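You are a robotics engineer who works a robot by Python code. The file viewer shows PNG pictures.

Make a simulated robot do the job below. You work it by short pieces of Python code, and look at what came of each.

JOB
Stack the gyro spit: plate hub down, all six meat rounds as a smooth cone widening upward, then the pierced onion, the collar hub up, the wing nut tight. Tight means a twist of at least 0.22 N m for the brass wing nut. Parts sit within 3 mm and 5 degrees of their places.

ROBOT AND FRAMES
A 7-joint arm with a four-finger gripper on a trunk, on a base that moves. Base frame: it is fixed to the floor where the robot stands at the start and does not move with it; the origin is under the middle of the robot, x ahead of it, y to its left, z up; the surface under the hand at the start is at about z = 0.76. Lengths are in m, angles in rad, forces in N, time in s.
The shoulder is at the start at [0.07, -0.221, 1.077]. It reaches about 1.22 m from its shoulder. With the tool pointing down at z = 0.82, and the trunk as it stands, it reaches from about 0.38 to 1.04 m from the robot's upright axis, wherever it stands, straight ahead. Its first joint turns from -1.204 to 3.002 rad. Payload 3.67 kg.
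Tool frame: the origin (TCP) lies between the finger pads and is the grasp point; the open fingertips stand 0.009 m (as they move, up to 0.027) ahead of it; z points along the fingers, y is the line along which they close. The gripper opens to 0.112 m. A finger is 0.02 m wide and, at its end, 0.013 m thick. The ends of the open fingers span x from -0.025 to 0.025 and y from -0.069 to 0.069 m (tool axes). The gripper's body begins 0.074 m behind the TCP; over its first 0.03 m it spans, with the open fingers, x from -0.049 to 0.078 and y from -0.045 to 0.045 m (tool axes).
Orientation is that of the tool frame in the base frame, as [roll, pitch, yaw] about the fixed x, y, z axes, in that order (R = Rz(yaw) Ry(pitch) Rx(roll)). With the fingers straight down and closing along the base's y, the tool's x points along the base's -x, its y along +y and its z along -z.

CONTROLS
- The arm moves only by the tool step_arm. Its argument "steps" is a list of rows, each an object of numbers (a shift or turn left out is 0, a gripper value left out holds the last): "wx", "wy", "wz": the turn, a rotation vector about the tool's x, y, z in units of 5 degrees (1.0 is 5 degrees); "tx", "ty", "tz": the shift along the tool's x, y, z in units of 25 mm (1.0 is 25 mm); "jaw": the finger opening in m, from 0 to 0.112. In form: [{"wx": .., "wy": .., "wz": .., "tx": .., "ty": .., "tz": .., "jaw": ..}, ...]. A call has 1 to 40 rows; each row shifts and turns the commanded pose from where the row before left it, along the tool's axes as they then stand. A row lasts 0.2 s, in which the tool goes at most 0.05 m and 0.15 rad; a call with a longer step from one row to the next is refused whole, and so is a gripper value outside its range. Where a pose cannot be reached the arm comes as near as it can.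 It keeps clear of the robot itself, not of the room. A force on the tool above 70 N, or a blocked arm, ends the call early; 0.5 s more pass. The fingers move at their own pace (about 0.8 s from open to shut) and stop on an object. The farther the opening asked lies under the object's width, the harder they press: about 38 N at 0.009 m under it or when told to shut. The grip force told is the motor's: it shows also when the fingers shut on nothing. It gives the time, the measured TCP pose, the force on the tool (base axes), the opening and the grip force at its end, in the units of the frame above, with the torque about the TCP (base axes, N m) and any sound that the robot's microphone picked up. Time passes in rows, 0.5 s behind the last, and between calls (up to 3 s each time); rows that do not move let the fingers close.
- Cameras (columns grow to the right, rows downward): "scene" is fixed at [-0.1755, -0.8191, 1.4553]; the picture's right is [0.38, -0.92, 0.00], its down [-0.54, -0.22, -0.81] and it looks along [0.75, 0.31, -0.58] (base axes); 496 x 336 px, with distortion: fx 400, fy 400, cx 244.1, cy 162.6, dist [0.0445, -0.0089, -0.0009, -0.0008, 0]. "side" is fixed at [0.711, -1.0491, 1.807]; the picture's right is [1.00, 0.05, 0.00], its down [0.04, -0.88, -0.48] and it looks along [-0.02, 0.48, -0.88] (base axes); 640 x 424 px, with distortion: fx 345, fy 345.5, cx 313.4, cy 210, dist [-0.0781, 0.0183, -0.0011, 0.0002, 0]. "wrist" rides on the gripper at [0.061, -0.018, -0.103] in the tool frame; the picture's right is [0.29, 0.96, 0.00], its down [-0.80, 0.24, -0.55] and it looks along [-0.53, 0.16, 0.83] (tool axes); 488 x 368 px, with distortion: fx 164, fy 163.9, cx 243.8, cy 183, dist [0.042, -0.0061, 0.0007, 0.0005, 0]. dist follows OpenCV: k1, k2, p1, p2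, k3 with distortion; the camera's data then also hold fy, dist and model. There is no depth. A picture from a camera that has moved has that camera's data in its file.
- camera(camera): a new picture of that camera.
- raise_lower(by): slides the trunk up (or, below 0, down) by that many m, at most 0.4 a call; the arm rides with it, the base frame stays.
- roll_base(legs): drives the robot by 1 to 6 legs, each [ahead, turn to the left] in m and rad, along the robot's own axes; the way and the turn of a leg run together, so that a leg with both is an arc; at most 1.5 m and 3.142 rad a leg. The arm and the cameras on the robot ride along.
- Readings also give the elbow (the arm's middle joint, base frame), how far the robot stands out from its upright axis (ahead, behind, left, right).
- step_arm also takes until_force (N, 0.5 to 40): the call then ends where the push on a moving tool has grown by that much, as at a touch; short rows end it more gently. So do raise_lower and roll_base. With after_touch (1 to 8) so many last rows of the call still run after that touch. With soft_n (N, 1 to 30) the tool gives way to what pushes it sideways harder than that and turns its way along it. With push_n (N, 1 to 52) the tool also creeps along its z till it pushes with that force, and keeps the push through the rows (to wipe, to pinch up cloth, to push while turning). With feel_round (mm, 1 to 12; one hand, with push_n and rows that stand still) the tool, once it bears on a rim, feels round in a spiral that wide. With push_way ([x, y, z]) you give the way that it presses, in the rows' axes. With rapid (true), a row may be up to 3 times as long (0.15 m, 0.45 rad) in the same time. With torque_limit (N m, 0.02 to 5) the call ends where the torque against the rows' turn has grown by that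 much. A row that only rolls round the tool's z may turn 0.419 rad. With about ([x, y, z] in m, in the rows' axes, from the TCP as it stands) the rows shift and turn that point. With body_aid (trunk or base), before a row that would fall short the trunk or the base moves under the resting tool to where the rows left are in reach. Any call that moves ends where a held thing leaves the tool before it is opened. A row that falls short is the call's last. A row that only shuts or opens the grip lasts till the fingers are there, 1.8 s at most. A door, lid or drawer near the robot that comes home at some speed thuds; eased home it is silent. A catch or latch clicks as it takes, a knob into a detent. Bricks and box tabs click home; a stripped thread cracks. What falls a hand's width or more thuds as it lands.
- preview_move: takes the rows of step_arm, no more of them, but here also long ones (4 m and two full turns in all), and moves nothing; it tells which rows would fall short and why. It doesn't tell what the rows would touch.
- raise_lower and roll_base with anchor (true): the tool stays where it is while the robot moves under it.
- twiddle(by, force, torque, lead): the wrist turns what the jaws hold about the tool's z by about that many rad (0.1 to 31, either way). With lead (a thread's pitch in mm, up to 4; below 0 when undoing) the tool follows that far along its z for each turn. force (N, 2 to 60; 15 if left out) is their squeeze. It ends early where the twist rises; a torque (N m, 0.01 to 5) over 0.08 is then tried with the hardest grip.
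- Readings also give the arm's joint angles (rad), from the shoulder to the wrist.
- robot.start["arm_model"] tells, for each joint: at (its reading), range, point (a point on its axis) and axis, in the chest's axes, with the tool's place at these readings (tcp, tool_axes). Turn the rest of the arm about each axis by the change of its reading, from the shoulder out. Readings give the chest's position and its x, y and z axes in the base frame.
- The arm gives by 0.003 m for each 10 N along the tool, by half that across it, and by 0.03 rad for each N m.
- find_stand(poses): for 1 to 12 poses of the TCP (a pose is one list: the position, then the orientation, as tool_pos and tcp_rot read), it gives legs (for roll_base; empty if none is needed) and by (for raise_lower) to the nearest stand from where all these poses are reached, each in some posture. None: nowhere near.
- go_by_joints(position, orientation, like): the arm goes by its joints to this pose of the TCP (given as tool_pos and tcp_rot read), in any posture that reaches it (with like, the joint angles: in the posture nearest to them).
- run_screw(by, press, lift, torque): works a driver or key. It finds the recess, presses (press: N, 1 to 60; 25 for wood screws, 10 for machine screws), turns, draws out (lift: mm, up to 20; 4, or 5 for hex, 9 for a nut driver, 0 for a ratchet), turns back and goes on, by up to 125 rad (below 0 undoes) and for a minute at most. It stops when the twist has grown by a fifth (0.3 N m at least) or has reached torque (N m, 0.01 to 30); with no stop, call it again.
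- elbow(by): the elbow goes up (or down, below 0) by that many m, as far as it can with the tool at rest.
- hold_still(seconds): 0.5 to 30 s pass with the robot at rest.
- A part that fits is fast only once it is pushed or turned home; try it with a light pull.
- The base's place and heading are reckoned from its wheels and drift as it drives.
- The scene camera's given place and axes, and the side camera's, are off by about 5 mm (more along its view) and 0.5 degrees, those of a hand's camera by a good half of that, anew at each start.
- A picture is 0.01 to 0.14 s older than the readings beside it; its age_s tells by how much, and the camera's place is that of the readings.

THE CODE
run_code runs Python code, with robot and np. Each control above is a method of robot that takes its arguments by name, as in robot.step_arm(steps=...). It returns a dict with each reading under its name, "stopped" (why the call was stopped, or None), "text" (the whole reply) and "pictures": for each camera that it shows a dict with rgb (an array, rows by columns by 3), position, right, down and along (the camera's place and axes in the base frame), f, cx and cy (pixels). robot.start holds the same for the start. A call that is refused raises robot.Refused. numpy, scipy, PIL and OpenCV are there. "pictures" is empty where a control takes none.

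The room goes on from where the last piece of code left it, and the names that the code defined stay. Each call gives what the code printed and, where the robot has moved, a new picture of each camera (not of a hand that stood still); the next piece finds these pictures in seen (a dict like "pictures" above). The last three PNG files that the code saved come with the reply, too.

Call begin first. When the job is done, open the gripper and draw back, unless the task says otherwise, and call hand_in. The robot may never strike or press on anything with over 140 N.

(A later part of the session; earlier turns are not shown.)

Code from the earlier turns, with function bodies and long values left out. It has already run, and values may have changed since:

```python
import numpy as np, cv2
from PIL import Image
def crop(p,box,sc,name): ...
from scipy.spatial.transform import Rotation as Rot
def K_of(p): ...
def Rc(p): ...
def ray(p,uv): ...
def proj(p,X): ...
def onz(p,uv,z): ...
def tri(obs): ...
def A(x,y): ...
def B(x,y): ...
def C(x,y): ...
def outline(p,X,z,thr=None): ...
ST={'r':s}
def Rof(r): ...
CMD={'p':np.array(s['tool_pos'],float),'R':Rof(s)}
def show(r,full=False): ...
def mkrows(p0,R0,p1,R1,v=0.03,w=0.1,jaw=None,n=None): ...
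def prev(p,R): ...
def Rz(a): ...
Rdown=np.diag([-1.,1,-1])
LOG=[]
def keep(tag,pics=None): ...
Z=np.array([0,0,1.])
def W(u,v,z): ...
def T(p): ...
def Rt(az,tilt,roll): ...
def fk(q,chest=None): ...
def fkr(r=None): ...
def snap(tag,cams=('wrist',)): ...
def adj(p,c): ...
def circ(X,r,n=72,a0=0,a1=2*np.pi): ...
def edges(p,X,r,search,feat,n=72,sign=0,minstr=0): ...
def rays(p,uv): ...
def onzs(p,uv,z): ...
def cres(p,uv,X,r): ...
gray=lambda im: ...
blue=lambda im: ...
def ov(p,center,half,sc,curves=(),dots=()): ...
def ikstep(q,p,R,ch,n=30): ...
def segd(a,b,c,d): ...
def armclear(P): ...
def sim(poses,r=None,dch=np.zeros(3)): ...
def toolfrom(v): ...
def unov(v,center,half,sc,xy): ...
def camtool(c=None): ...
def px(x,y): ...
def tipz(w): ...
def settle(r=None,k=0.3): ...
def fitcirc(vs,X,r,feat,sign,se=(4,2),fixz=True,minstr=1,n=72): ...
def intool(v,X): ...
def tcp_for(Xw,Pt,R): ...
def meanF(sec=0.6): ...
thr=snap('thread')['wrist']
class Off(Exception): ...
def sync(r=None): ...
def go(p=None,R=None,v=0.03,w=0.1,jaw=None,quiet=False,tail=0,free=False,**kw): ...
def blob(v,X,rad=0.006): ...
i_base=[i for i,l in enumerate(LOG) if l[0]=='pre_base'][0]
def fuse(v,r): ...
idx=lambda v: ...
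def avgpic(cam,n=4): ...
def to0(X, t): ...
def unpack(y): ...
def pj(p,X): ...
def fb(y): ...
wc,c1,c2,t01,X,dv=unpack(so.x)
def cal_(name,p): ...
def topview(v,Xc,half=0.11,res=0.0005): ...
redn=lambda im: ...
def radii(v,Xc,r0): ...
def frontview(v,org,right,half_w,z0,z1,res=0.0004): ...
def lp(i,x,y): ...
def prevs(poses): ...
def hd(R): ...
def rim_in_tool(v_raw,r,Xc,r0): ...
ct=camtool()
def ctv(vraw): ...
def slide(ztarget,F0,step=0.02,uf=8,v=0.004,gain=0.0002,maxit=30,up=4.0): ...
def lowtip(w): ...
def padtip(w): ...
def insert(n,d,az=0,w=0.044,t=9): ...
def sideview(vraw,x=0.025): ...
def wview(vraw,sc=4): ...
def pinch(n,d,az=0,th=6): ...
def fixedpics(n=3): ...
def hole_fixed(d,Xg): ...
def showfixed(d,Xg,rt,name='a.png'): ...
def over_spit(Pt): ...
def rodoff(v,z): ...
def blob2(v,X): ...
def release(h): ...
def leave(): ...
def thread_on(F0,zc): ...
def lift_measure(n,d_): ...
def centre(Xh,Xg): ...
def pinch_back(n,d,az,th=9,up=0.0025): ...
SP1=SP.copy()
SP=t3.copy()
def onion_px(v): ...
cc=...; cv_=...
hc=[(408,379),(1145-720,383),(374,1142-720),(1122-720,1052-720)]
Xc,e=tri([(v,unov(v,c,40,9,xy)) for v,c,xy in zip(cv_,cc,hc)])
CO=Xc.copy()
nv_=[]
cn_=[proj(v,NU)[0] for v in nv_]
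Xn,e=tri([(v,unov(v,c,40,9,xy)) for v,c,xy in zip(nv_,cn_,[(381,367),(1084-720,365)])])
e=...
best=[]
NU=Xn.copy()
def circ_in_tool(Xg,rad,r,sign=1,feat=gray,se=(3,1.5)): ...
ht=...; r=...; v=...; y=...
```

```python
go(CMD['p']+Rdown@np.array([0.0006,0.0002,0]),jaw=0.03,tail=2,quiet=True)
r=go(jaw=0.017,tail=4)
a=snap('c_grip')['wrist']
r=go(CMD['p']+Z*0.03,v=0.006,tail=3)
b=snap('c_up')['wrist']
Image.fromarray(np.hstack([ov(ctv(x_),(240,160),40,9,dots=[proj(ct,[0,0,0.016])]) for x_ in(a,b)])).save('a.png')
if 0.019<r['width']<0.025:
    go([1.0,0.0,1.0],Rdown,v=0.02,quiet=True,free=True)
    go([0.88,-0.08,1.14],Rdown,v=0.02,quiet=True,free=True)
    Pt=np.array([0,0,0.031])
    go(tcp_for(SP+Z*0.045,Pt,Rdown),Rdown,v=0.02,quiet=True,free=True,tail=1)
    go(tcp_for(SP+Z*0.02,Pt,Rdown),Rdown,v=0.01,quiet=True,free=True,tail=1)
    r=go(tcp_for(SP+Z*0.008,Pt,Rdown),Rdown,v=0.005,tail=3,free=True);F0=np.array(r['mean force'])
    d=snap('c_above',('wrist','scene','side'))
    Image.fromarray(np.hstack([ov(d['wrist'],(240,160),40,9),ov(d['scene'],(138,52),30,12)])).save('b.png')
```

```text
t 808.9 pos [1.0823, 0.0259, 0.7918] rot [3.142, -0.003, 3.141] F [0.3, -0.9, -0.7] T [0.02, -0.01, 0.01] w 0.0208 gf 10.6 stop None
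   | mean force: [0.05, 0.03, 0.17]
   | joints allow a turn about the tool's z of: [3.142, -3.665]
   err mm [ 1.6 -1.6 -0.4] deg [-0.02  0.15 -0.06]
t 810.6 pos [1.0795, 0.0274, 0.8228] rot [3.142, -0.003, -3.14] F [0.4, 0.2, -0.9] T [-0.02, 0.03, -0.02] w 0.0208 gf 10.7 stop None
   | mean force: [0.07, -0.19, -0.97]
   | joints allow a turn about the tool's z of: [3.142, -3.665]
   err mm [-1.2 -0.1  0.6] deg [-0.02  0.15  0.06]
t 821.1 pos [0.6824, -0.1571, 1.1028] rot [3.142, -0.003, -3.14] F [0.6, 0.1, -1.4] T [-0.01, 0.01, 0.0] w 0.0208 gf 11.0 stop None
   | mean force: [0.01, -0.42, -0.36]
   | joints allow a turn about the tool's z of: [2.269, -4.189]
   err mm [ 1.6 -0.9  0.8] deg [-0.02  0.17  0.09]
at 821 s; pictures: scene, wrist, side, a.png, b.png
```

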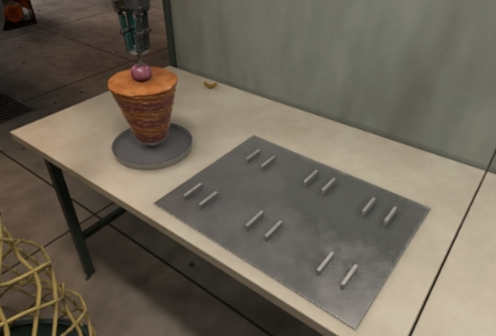

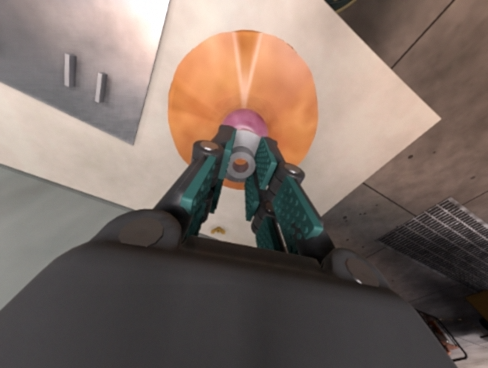

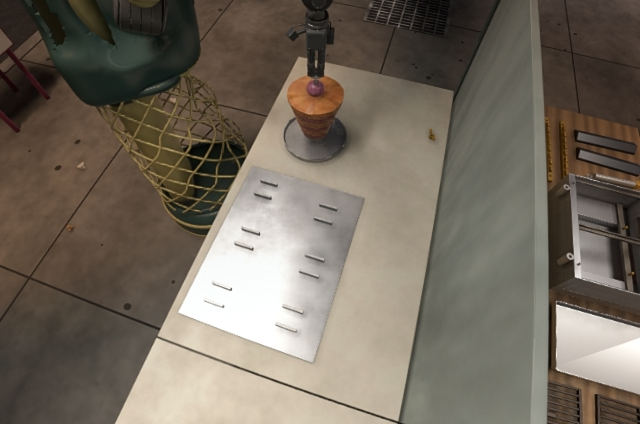

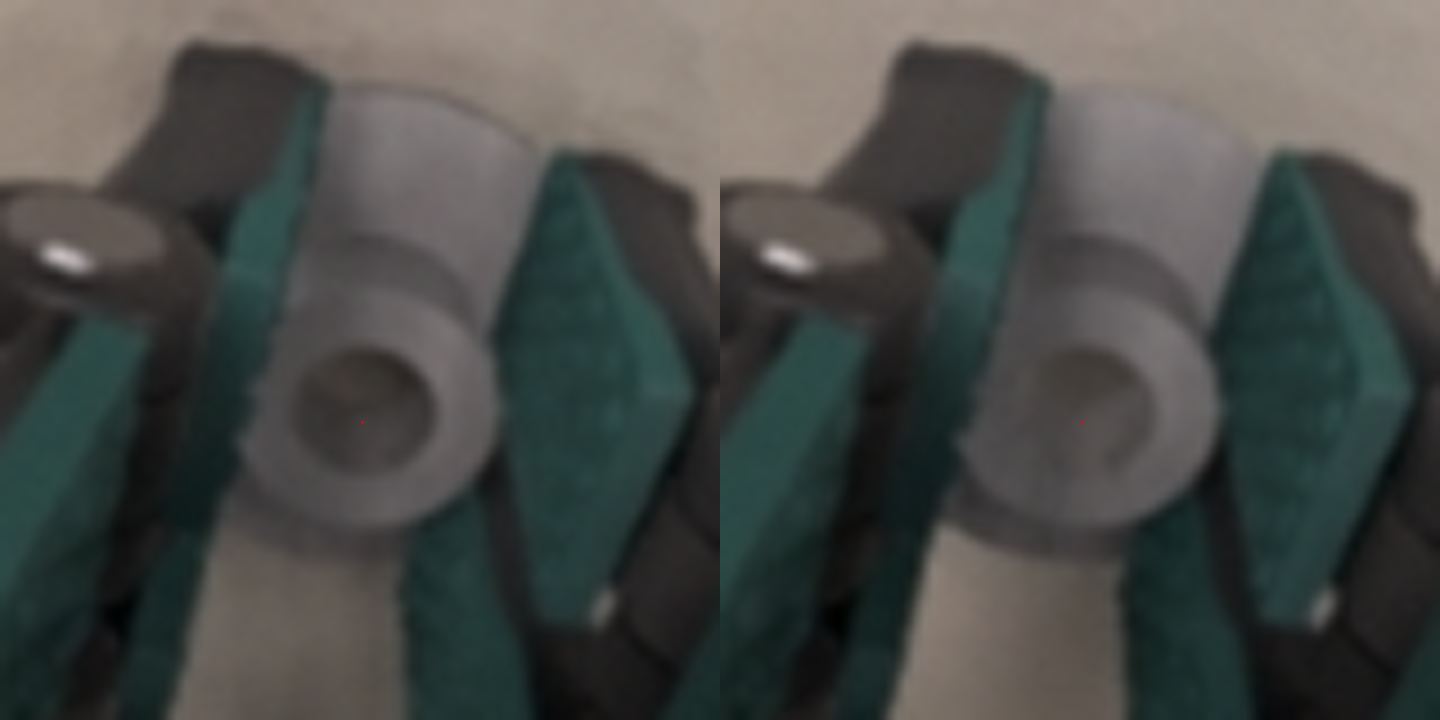

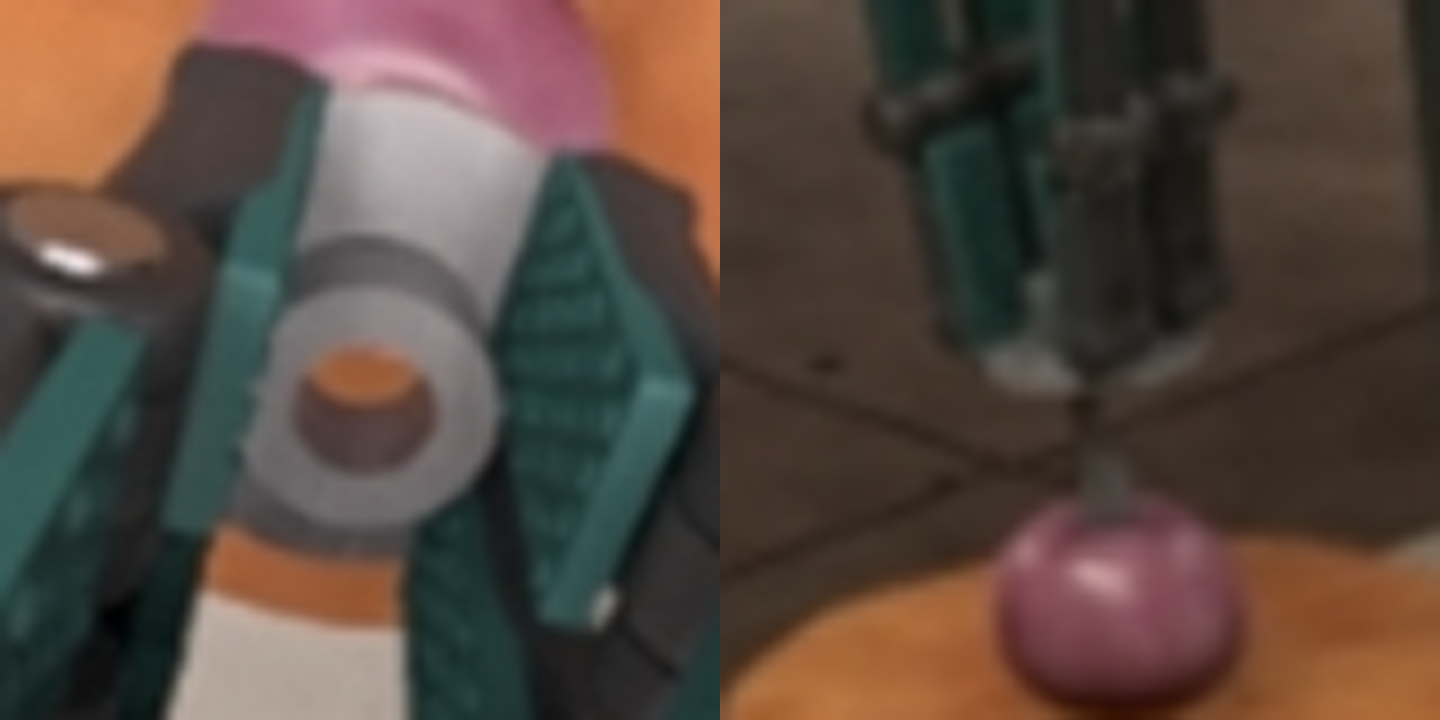

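```python
r=go(CMD['p']-Z*0.022,v=0.002,until_force=3,tail=2)
a=snap('c_mid')['wrist']
if not r['stopped']:
    print(slide(1.055,F0,step=0.04,v=0.0012,uf=4,up=2))
b=snap('c_down',('wrist','scene'))
Image.fromarray(np.hstack([ov(a,(240,160),30,8),ov(b['wrist'],(240,160),30,8),ov(b['scene'],(139,60),24,10)])).save('a.png')
```

```text
t 823.9 pos [0.6835, -0.1577, 1.0803] rot [3.142, -0.003, -3.14] F [-0.1, 1.0, 0.0] T [-0.01, -0.02, 0.01] w 0.0208 gf 10.6 stop None
   | mean force: [-0.41, 0.06, -1.09]
   | joints allow a turn about the tool's z of: [2.443, -4.189]
   err mm [ 2.2 -1.2  0.1] deg [-0.02  0.12  0.06]
t 826.0 pos [0.6816, -0.1571, 1.074] rot [3.139, 0.001, -3.14] F [-2.5, 0.5, 0.3] T [0.0, 0.03, -0.01] w 0.0208 gf 10.7 stop stopped in row 8: the force on the tool changed by as much as was asked; the commanded pose now lies on the row's line, as far along as the tool got
   | joints allow a turn about the tool's z of: [2.618, -4.189]
   | stopped in row 8: the force on the tool changed by as much as was asked; the commanded pose now lies on the row's line, as far along as the tool got
   err mm [ 0.3 -0.6 19. ] deg [ 0.16 -0.11  0.06]
z 1.0738 xy [0.6816, -0.157] cmd [ 0.6813 -0.1565  1.074 ] dF [-1.3  2.   0.4] T [0.05, 0.04, -0.05] w 0.0208 STOP
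force
at 827 s; pictures: scene, wrist, side, a.png
```

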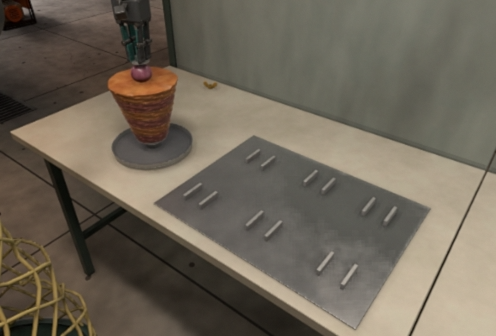

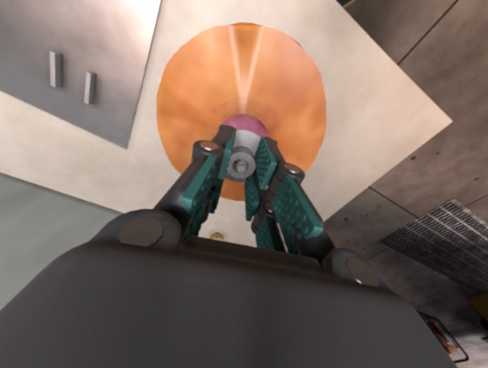

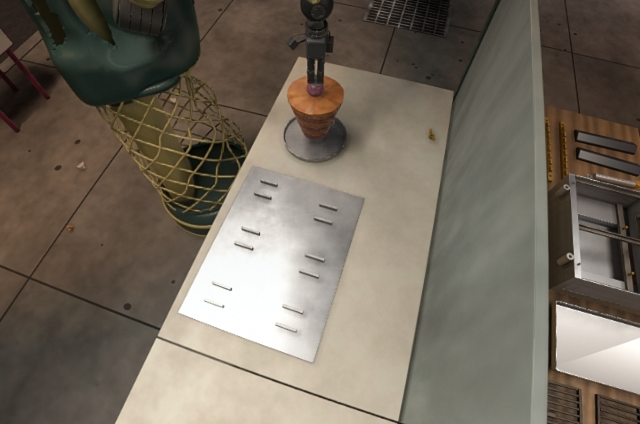

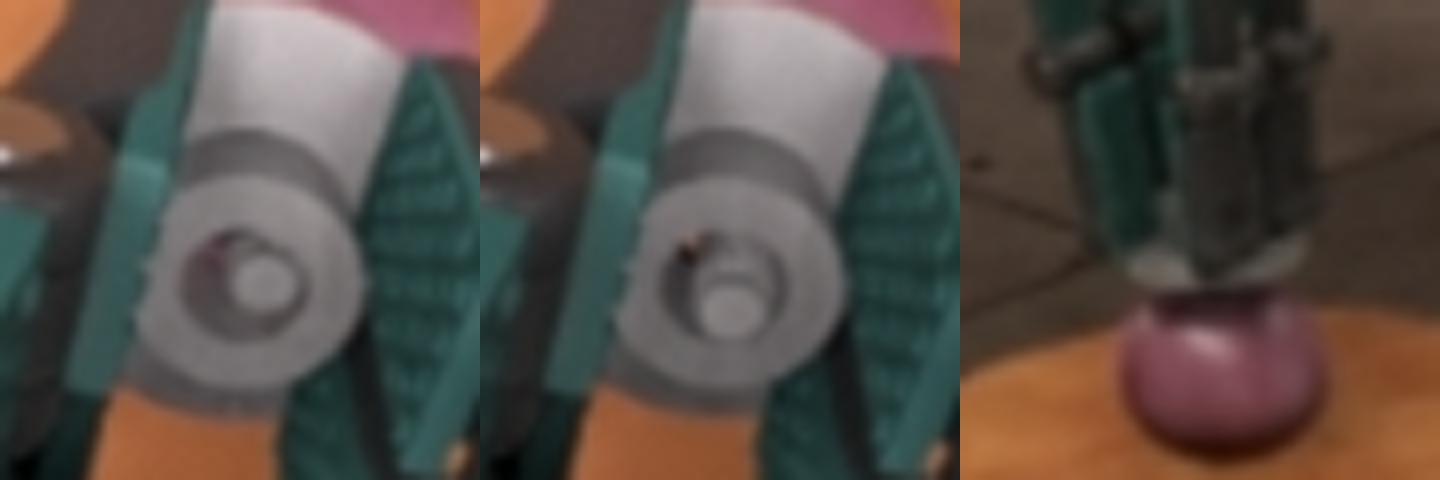

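```python
r=go(CMD['p']+[-0.0005,0.0009,0],tail=3)
print(slide(1.055,F0,step=0.04,v=0.0012,uf=4,up=2))
r=go(CMD['p']-Z*0.0008,tail=3)
b=snap('c_down',('wrist','scene'))
Image.fromarray(np.hstack([ov(b['wrist'],(240,160),30,10),ov(b['scene'],(139,60),30,10)])).save('a.png')
```

```text
t 827.7 pos [0.6809, -0.1556, 1.0741] rot [3.141, 0.001, -3.14] F [-0.4, 0.4, -0.7] T [0.0, 0.0, -0.01] w 0.0208 gf 10.3 stop None
   | mean force: [-0.16, -0.11, -0.64]
   | joints allow a turn about the tool's z of: [2.443, -4.189]
   err mm [ 0.4 -0.4  0.1] deg [ 0.04 -0.11  0.06]
t 830.4 pos [0.682, -0.1565, 1.0647] rot [3.139, 0.001, -3.14] F [-0.4, 0.7, 0.2] T [0.04, -0.01, 0.01] w 0.0208 gf 10.3 stop stopped in row 11: the force on the tool changed by as much as was asked; the commanded pose now lies on the row's line, as far along as the tool got
   | joints allow a turn about the tool's z of: [2.618, -4.189]
   | stopped in row 11: the force on the tool changed by as much as was asked; the commanded pose now lies on the row's line, as far along as the tool got
   err mm [ 1.5 -1.3  9.7] deg [ 0.16 -0.11  0.06]
z 1.0647 xy [0.682, -0.1565] cmd [ 0.6805 -0.1552  1.0647] dF [-0.4  2.   1.1] T [0.09, 0.01, 0.01] w 0.0208 STOP
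force
t 832.1 pos [0.6819, -0.1561, 1.0647] rot [3.141, 0.003, -3.141] F [0.1, -0.6, 1.2] T [-0.04, -0.04, -0.02] w 0.0208 gf 10.3 stop None
   | mean force: [0.49, -0.56, 1.05]
   | joints allow a turn about the tool's z of: [2.618, -4.189]
   err mm [ 1.5 -1.3  0.8] deg [ 0.04 -0.22  0.01]
at 832 s; pictures: scene, wrist, side, a.png
```

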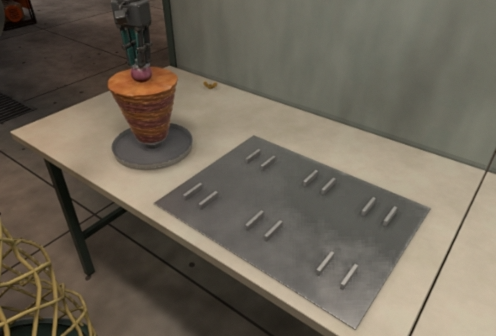

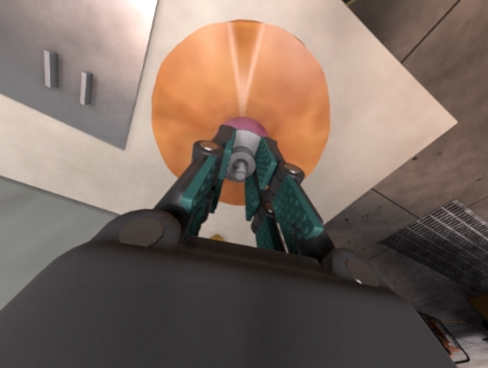

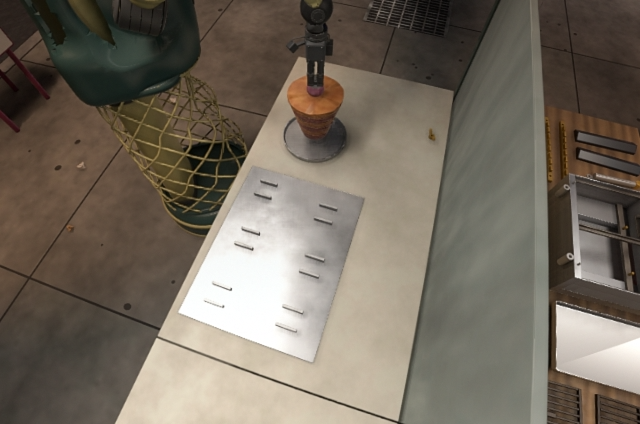

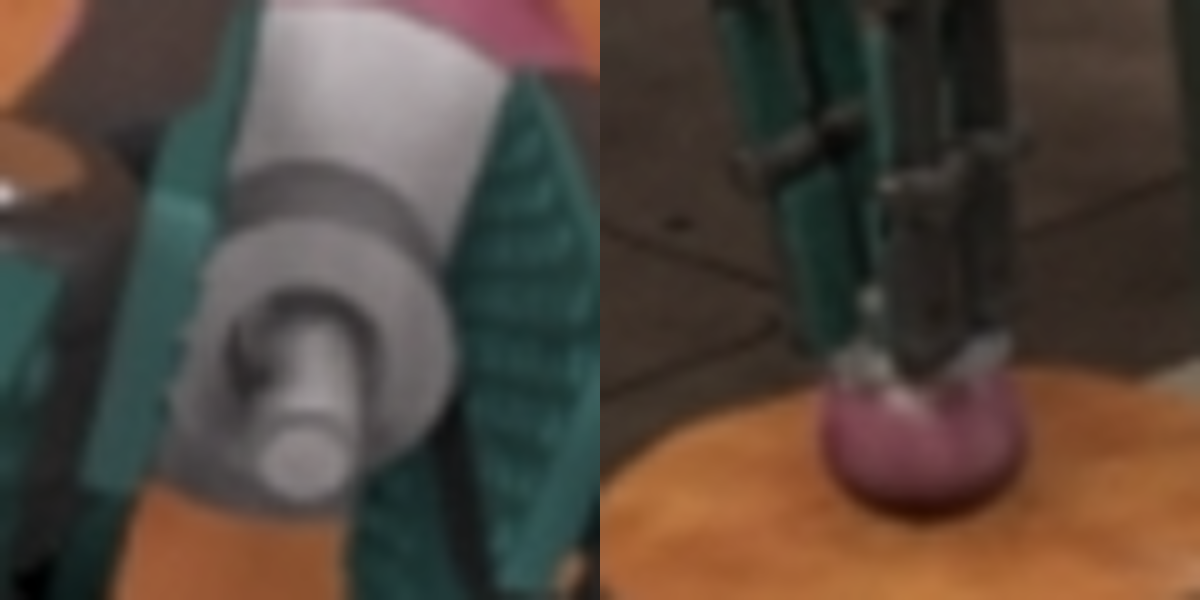

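```python
go(CMD['p']+Z*0.0005,quiet=True)
go(jaw=0.05,tail=3,quiet=True)
sv4=[]
for dz in (0.012,0.024,0.036):
    r=go(np.r_[CMD['p'][:2],1.0647+dz],v=0.006,tail=2,quiet=True);a=fuse(snap('stud')['wrist'],r);sv4.append(cal_('wrist',a));print(CMD['p'],toolfrom(a)[0])
cs4=[proj(v,SP)[0] for v in sv4]
Image.fromarray(np.hstack([ov(v,c,24,10,dots=[proj(v,SP)],curves=[proj(v,circ(SP,0.0028))]) for v,c in zip(sv4,cs4)])).save('a.png')
v=cal_('wrist',thr);S0=to0(SP1,t01);f_=S0-v['position'];f_[2]=0;f_/=np.linalg.norm(f_)
im=frontview(v,S0-f_*0.003,np.cross(f_,Z),0.012,1.04,1.07,res=0.00004);Image.fromarray(im).save('b.png')
```

```text
[ 0.6804 -0.1548  1.0767] [ 0.6815 -0.1542  1.0749]
[ 0.6804 -0.1548  1.0887] [ 0.6818 -0.1549  1.0877]
[ 0.6804 -0.1548  1.1007] [ 0.681  -0.1564  1.0975]
at 837 s; pictures: scene, wrist, side, a.png, b.png
```

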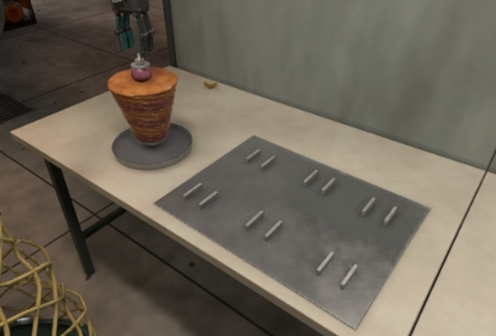

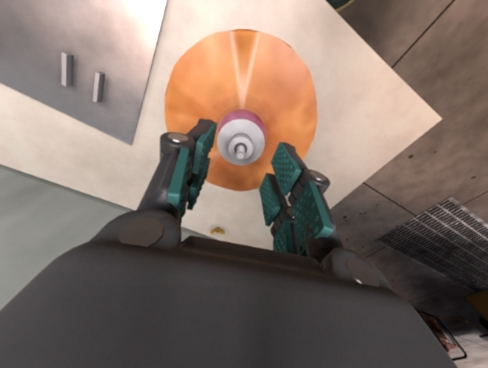

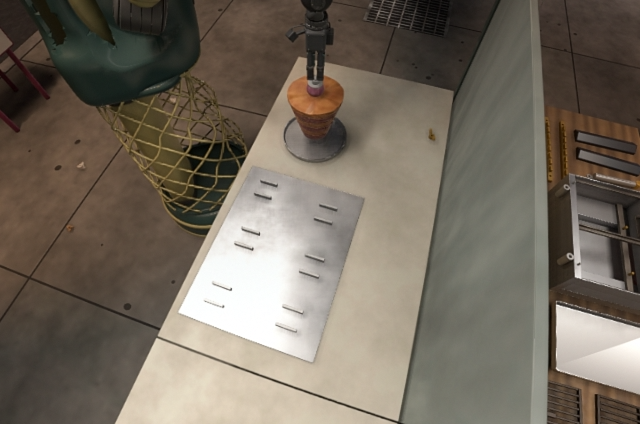

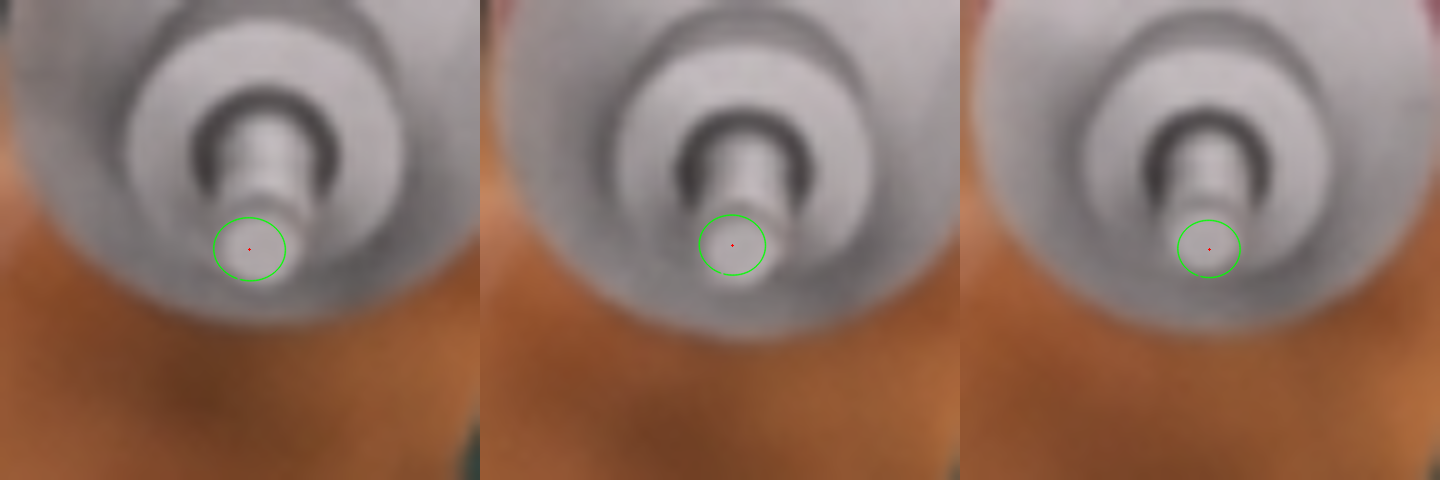

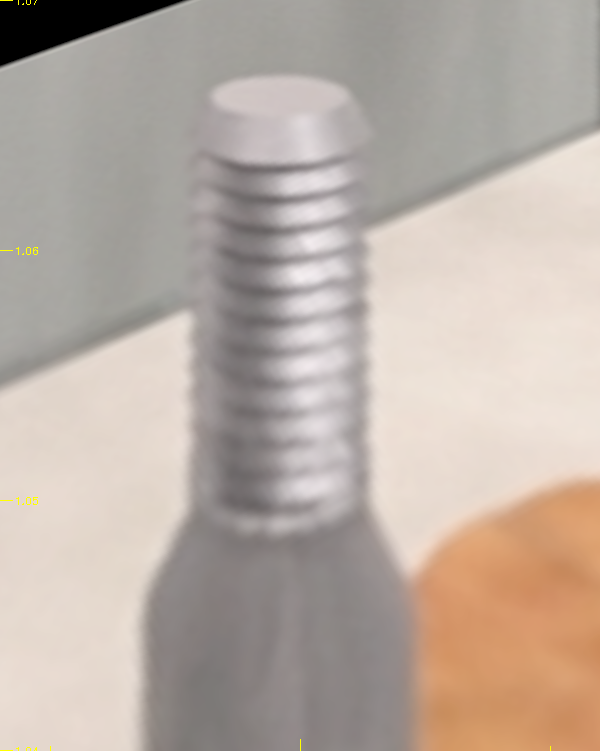

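```python
tc=[(260,247),(743-480,250),(1207-960,247)]
P4=np.array([onz(v,unov(v,c,24,10,xy),SP[2]) for v,c,xy in zip(sv4,cs4,tc)]);print(P4)
SP=(SP+P4.mean(0))/2;print(SP)
RN=Rz(-79)@Rdown
go([0.75,-0.15,1.14],Rdown,quiet=True,free=True)
go([1.02,-0.10,1.0],RN,quiet=True,free=True,w=0.12,jaw=0.042)
go([1.10,-0.11,0.85],RN,quiet=True,free=True,v=0.02)
r=go(np.r_[NU[:2],0.82],RN,v=0.006,until_force=4,tail=2)
n1=cal_('wrist',fuse(snap('nut')['wrist'],r))
r=go(np.r_[NU[:2],0.80],RN,v=0.004,until_force=4,tail=2)
n2=cal_('wrist',fuse(snap('nut')['wrist'],r))
NU[2]=0.770
Image.fromarray(np.hstack([ov(v,proj(v,NU)[0],40,9,dots=[proj(v,NU)],curves=[proj(v,[NU-RN[:,0]*0.026+Z*0.013,NU+RN[:,0]*0.026+Z*0.013])]) for v in(n1,n2)])).save('a.png')
```

```text
[[ 0.6804 -0.1554  1.063 ]
 [ 0.681  -0.1552  1.063 ]
 [ 0.6807 -0.1564  1.063 ]]
[ 0.6807 -0.1559  1.063 ]
t 845.7 pos [1.1433, -0.1218, 0.8217] rot [3.138, -0.002, 1.767] F [0.2, 0.5, -0.1] T [0.02, 0.02, 0.03] w 0.0419 gf 0.0 stop None
   | mean force: [0.26, -0.16, 0.01]
   | joints allow a turn about the tool's z of: [1.92, -4.712]
   err mm [ 2.4 -0.6  1.7] deg [ 0.15 -0.18  0.24]
t 847.3 pos [1.1442, -0.1219, 0.8009] rot [3.14, -0.002, 1.767] F [0.4, -0.4, 0.5] T [-0.01, 0.0, -0.01] w 0.0419 gf 0.1 stop None
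   | mean force: [0.72, 0.0, -0.05]
   | joints allow a turn about the tool's z of: [1.745, -4.712]
   err mm [ 3.3 -0.7  0.9] deg [ 0.13 -0.07  0.24]
at 847 s; pictures: scene, wrist, side, a.png
```

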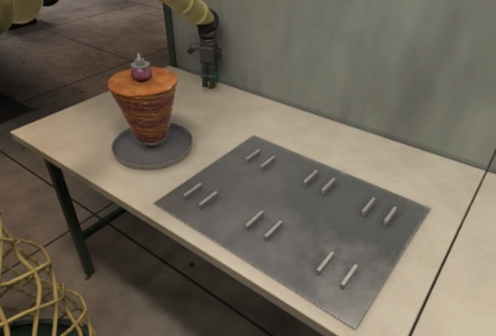

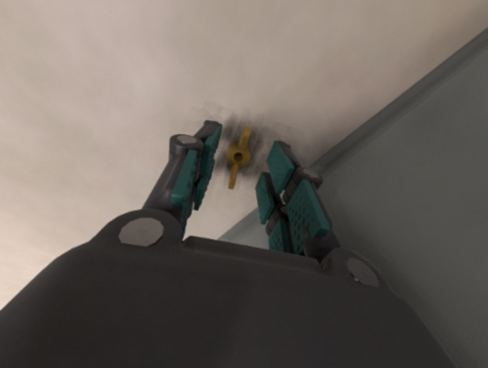

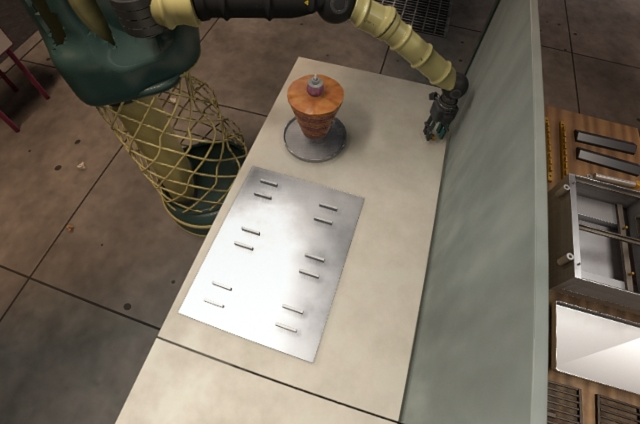

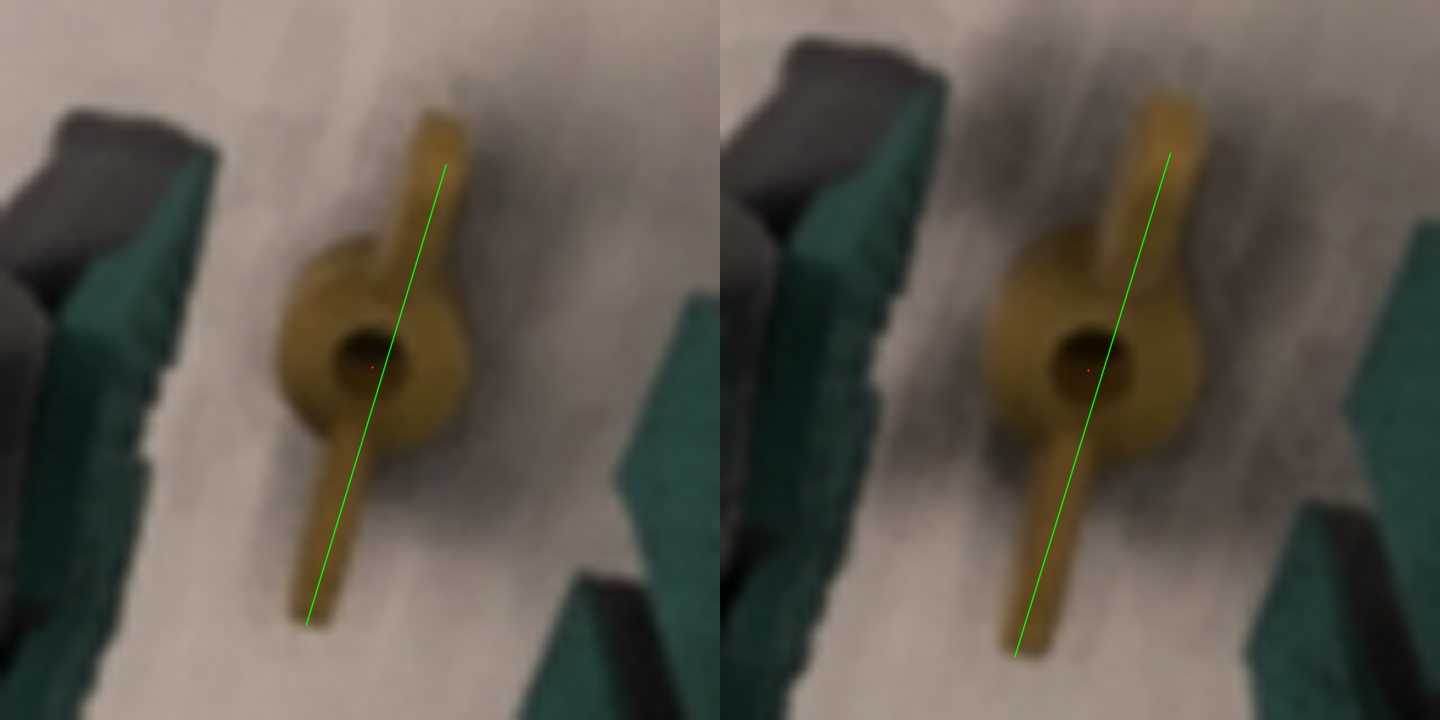

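```python
def nut_in_tool(r,Xg):
    y,ht,v,E=circ_in_tool(Xg,0.0039,r,feat=lambda im:im[...,0],se=(3,1.5));return y,ht,v
y,ht,v=nut_in_tool(ST['r'],NU);print(y,ht*1000)
r=go(CMD['p']+RN@np.r_[ht[:2],0],v=0.002,tail=2,quiet=True)
y,ht,v=nut_in_tool(r,NU);print(y,ht*1000)
r=go(CMD['p']+RN@np.r_[ht[:2]*0.5,ht[2]-0.0195],v=0.002,until_force=3,tail=2,jaw=0.03)
y,ht,v=nut_in_tool(r,NU);print(y,ht*1000)
if np.linalg.norm(ht[:2])<0.002 and not r['stopped']:
    go(CMD['p']+RN@np.r_[ht[:2]*0.5,0],jaw=0.024,tail=2,quiet=True)
    r=go(jaw=0.011,tail=4)
    a=snap('n_grip')['wrist']
    r=go(CMD['p']+Z*0.02,v=0.004,tail=3)
    b=snap('n_up')['wrist']
    Image.fromarray(np.hstack([ov(ctv(x_),(240,160),40,9,dots=[proj(ct,[0,0,0.0195])]) for x_ in(a,b)])).save('a.png')
```

```text
[ 1.1412 -0.121   0.77    0.004 ] [ 1.3583 -2.4092 30.3776]
[ 1.1396 -0.1201  0.77    0.004 ] [-0.5891  0.0643 29.6975]
t 850.0 pos [1.1403, -0.1195, 0.7906] rot [3.14, -0.002, 1.765] F [-0.8, 1.5, 0.4] T [0.01, 0.04, 0.02] w 0.0298 gf 0.1 stop None
   | mean force: [0.24, 0.16, -0.01]
   | joints allow a turn about the tool's z of: [1.745, -4.712]
   err mm [1.9 1.1 0.8] deg [ 0.13 -0.07  0.13]
[ 1.1409 -0.1208  0.77    0.0039] [-0.7659  0.1492 20.6311]
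t 852.4 pos [1.1401, -0.1195, 0.7901] rot [3.139, 0.001, 1.766] F [0.8, 0.1, -0.4] T [0.03, -0.02, 0.01] w 0.0166 gf 19.6 stop None
   | mean force: [0.09, -0.15, 0.21]
   | joints allow a turn about the tool's z of: [1.745, -4.712]
   err mm [1.6 1.5 0.3] deg [-0.03 -0.16  0.18]
t 854.1 pos [1.1388, -0.1203, 0.8113] rot [3.139, 0.001, 1.766] F [0.0, 0.0, -0.2] T [-0.02, 0.02, -0.01] w 0.0166 gf 19.4 stop None
   | mean force: [-0.04, -0.23, -0.22]
   | joints allow a turn about the tool's z of: [1.92, -4.712]
   err mm [0.3 0.7 1.5] deg [-0.03 -0.16  0.18]
at 854 s; pictures: scene, wrist, side, a.png
```

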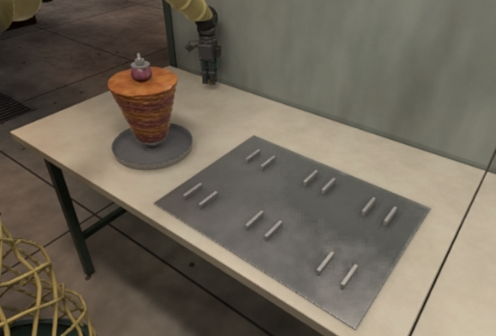

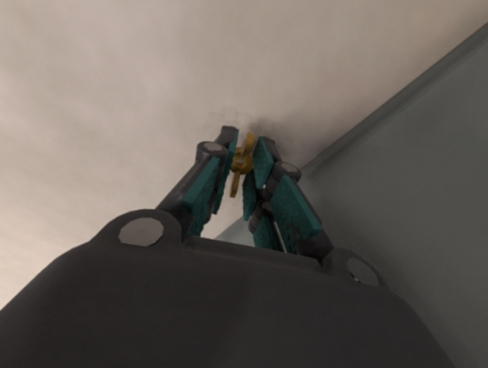

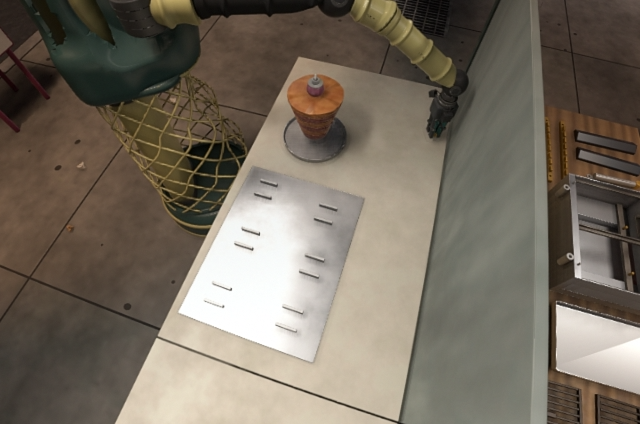

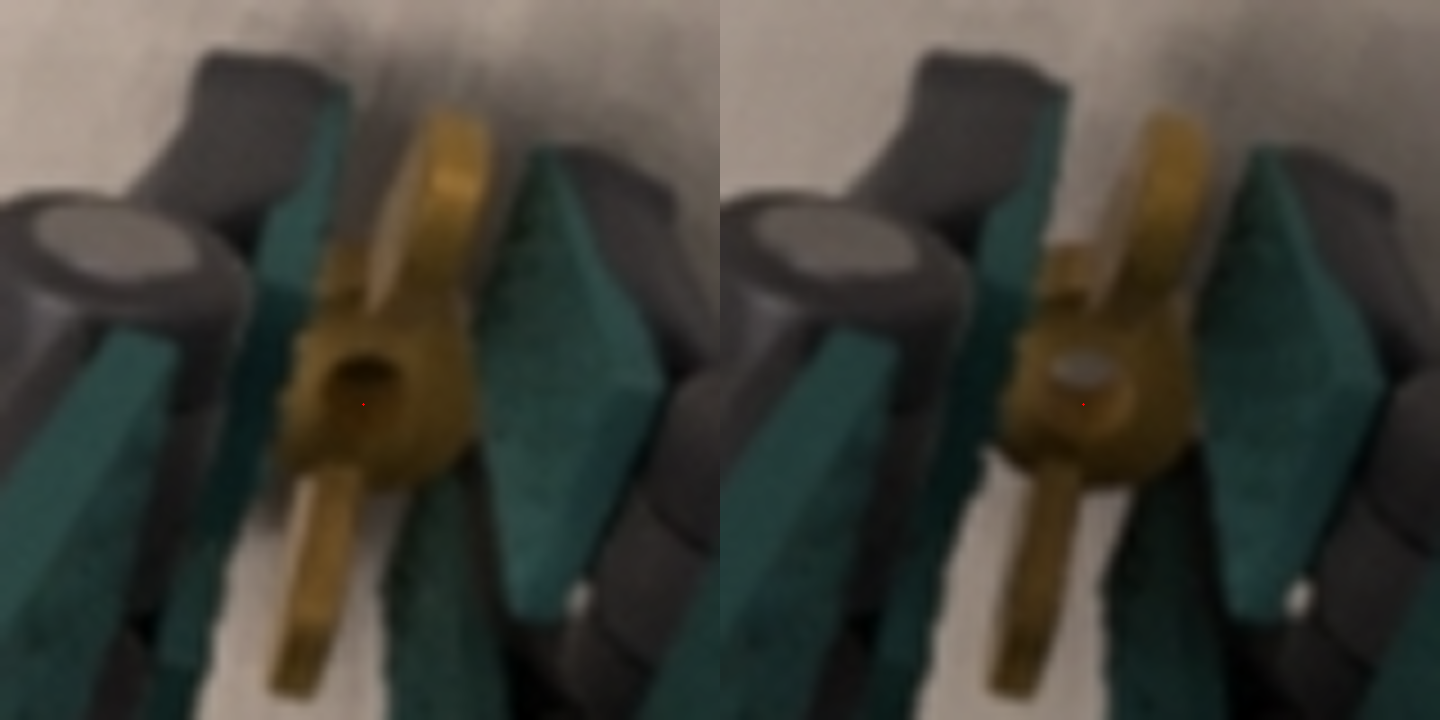

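```python
go([1.10,-0.11,0.88],RN,v=0.012,quiet=True,free=True)
go([0.95,-0.13,1.10],Rdown,v=0.02,quiet=True,free=True)
RA=Rz(90)@Rdown
go(SP+Z*0.075,RA,v=0.02,quiet=True,free=True,tail=1)
def avg_err(n=5,dz=0.002):
    es=[];rs=[]
    for i in range(n):
        r=go(CMD['p']-Z*dz,v=0.002,tail=2,quiet=True);a=fuse(snap('e')['wrist'],r);p,R=toolfrom(a)
        es.append(p-CMD['p']);rs.append(Rot.from_matrix(R@CMD['R'].T).as_rotvec())
    print((np.array(es)*1000).round(1).tolist(),np.degrees(np.mean(rs,0)).round(2));return np.mean(es,0),np.mean(rs,0),r
go(SP+Z*0.055,RA,v=0.005,quiet=True)
e,er,r=avg_err();CMD['p']=CMD['p']+e;CMD['R']=Rot.from_rotvec(er).as_matrix()@CMD['R']
go(SP+Z*0.043,RA,v=0.002,quiet=True)
e,er,r=avg_err(4);CMD['p']=CMD['p']+e*0.5;print(r['text'])
r=go(SP+Z*0.034,RA,v=0.002,tail=4);F0=np.array(r['mean force'])
r=go(SP+Z*0.022,RA,v=0.0006,until_force=2.5)
F,r=meanF(1.0);print(F-F0,r['torque'],r['tool_pos'])
d=snap('n_touch',('wrist','scene','side'))
Image.fromarray(np.hstack([ov(d['wrist'],(240,160),30,10),ov(d['scene'],(138,52),25,12)])).save('a.png')
```

```text
[[0.0, -0.7, -0.6], [0.4, 0.5, -1.5], [-0.4, -1.5, 0.0], [0.1, -1.5, -0.9], [-0.8, -0.3, -0.0]] [ 0.14 -0.22 -0.04]
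[[0.4, 0.6, 0.5], [1.1, 0.4, -0.5], [0.7, -0.4, -0.9], [1.0, -0.5, 0.2]] [-0.03  0.17  0.01]
time_s: 871.3
tool_pos: [0.6819, -0.156, 1.0989]
tcp_rot: [3.139, -0.002, -1.571]
force: [1.1, 0.6, -0.1]
mean force: [-0.3, 0.26, -0.56]
torque: [0.03, 0.01, -0.03]
width: 0.0166
grasp_force: 19.7
joint angles: [2.78, 0.382, -0.143, 2.323, -0.681, -0.489, -0.871]
elbow: [0.4787, -0.2986, 1.7301]
joints allow a turn about the tool's z of: [3.665, -2.618]
trunk travel left (down, up): [-0.746, 0.094]
robot x, y, heading: [0.0747, -0.0003, 0.356]
stands out: [0.582, 0.28, 0.3, 0.501]
chest position: [0.0745, -0.0, 1.2945]
chest axes: [[0.9372, 0.3488, -0.0001], [-0.3488, 0.9372, 0.0003], [0.0002, -0.0003, 1.0]]
t 872.4 pos [0.6824, -0.1561, 1.0973] rot [3.139, 0.0, -1.571] F [-0.3, 0.1, -0.7] T [0.0, 0.02, 0.01] w 0.0166 gf 19.6 stop None
   | mean force: [0.27, 0.06, -0.34]
   | joints allow a turn about the tool's z of: [3.665, -2.618]
   err mm [ 1.7 -0.2  0.3] deg [ 0.    0.15 -0.01]
t 876.6 pos [0.6801, -0.1553, 1.0869] rot [3.139, -0.002, -1.571] F [0.0, 0.0, -0.6] T [-0.02, 0.04, 0.0] w 0.0166 gf 19.4 stop None
   | joints allow a turn about the tool's z of: [3.665, -2.618]
   err mm [-0.6  0.6  1.9] deg [-0.11  0.15 -0.01]
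[-0.19 -0.03 -0.25] [0.0, 0.0, 0.03] [0.6801, -0.1555, 1.087]
at 878 s; pictures: scene, wrist, side, a.png
```

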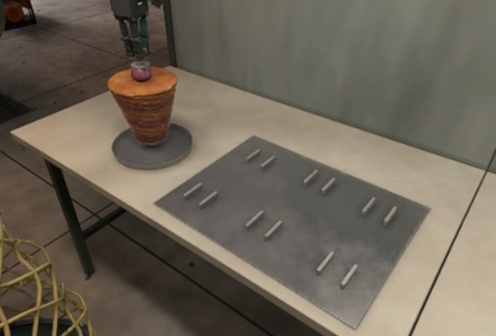

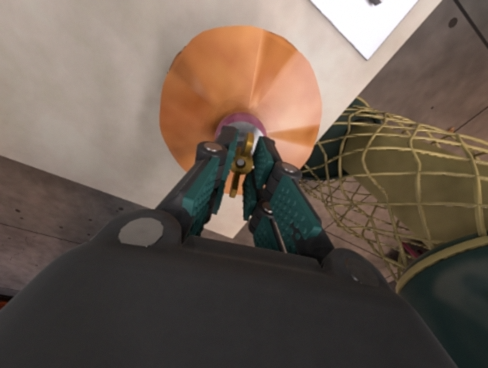

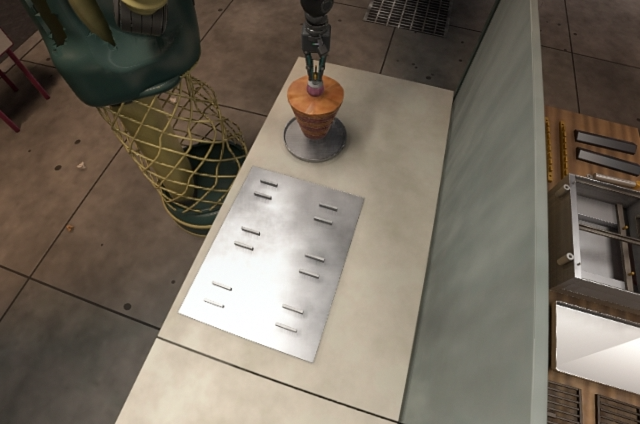

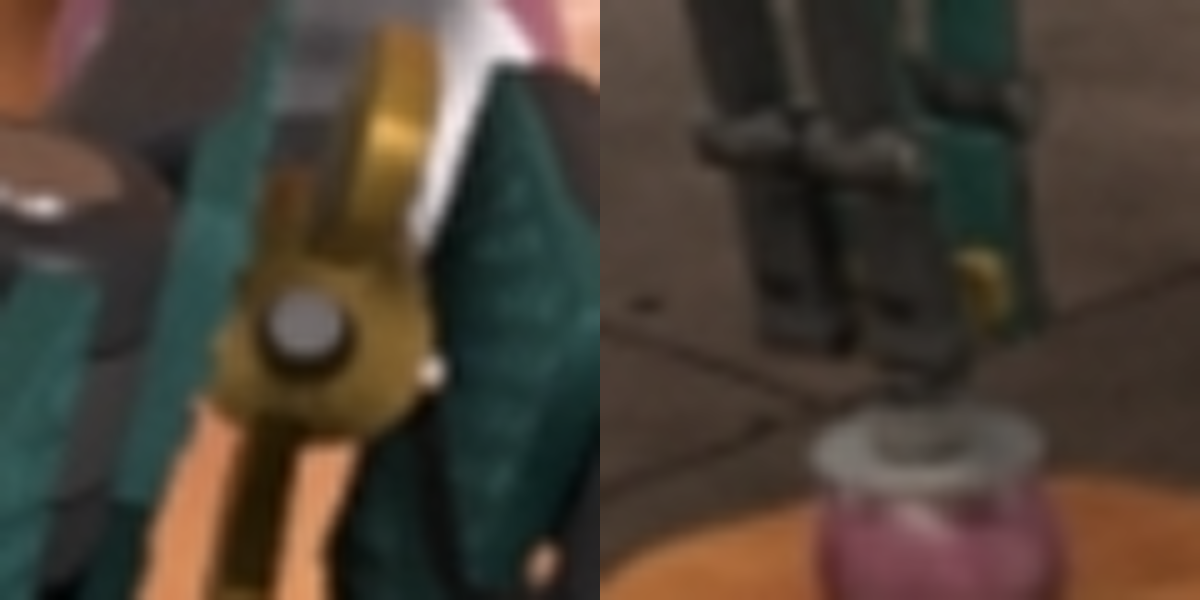

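```python
r=go(CMD['p']-Z*0.008,RA,v=0.0005,until_force=3)
F,r=meanF(1.0);print(F-F0,r['torque'],r['tool_pos'],CMD['p'])
d=snap('n_touch2',('wrist','scene','side'))
Image.fromarray(np.hstack([ov(d['wrist'],(240,160),30,10),ov(d['scene'],(138,52),25,12)])).save('a.png')
```

```text
t 879.4 pos [0.6818, -0.1563, 1.084] rot [3.139, -0.002, -1.571] F [0.4, -1.6, -1.4] T [-0.02, -0.03, -0.03] w 0.0166 gf 19.5 stop stopped in row 7: the force on the tool changed by as much as was asked; the commanded pose now lies on the row's line, as far along as the tool got
   | joints allow a turn about the tool's z of: [3.665, -2.618]
   | stopped in row 7: the force on the tool changed by as much as was asked; the commanded pose now lies on the row's line, as far along as the tool got
   err mm [ 1.1 -0.4  7. ] deg [-0.11  0.15 -0.01]
[-0.04 -2.06 -1.59] [-0.05, 0.05, -0.01] [0.6818, -0.1563, 1.084] [ 0.6807 -0.1559  1.084 ]
at 880 s; pictures: scene, wrist, side, a.png
```

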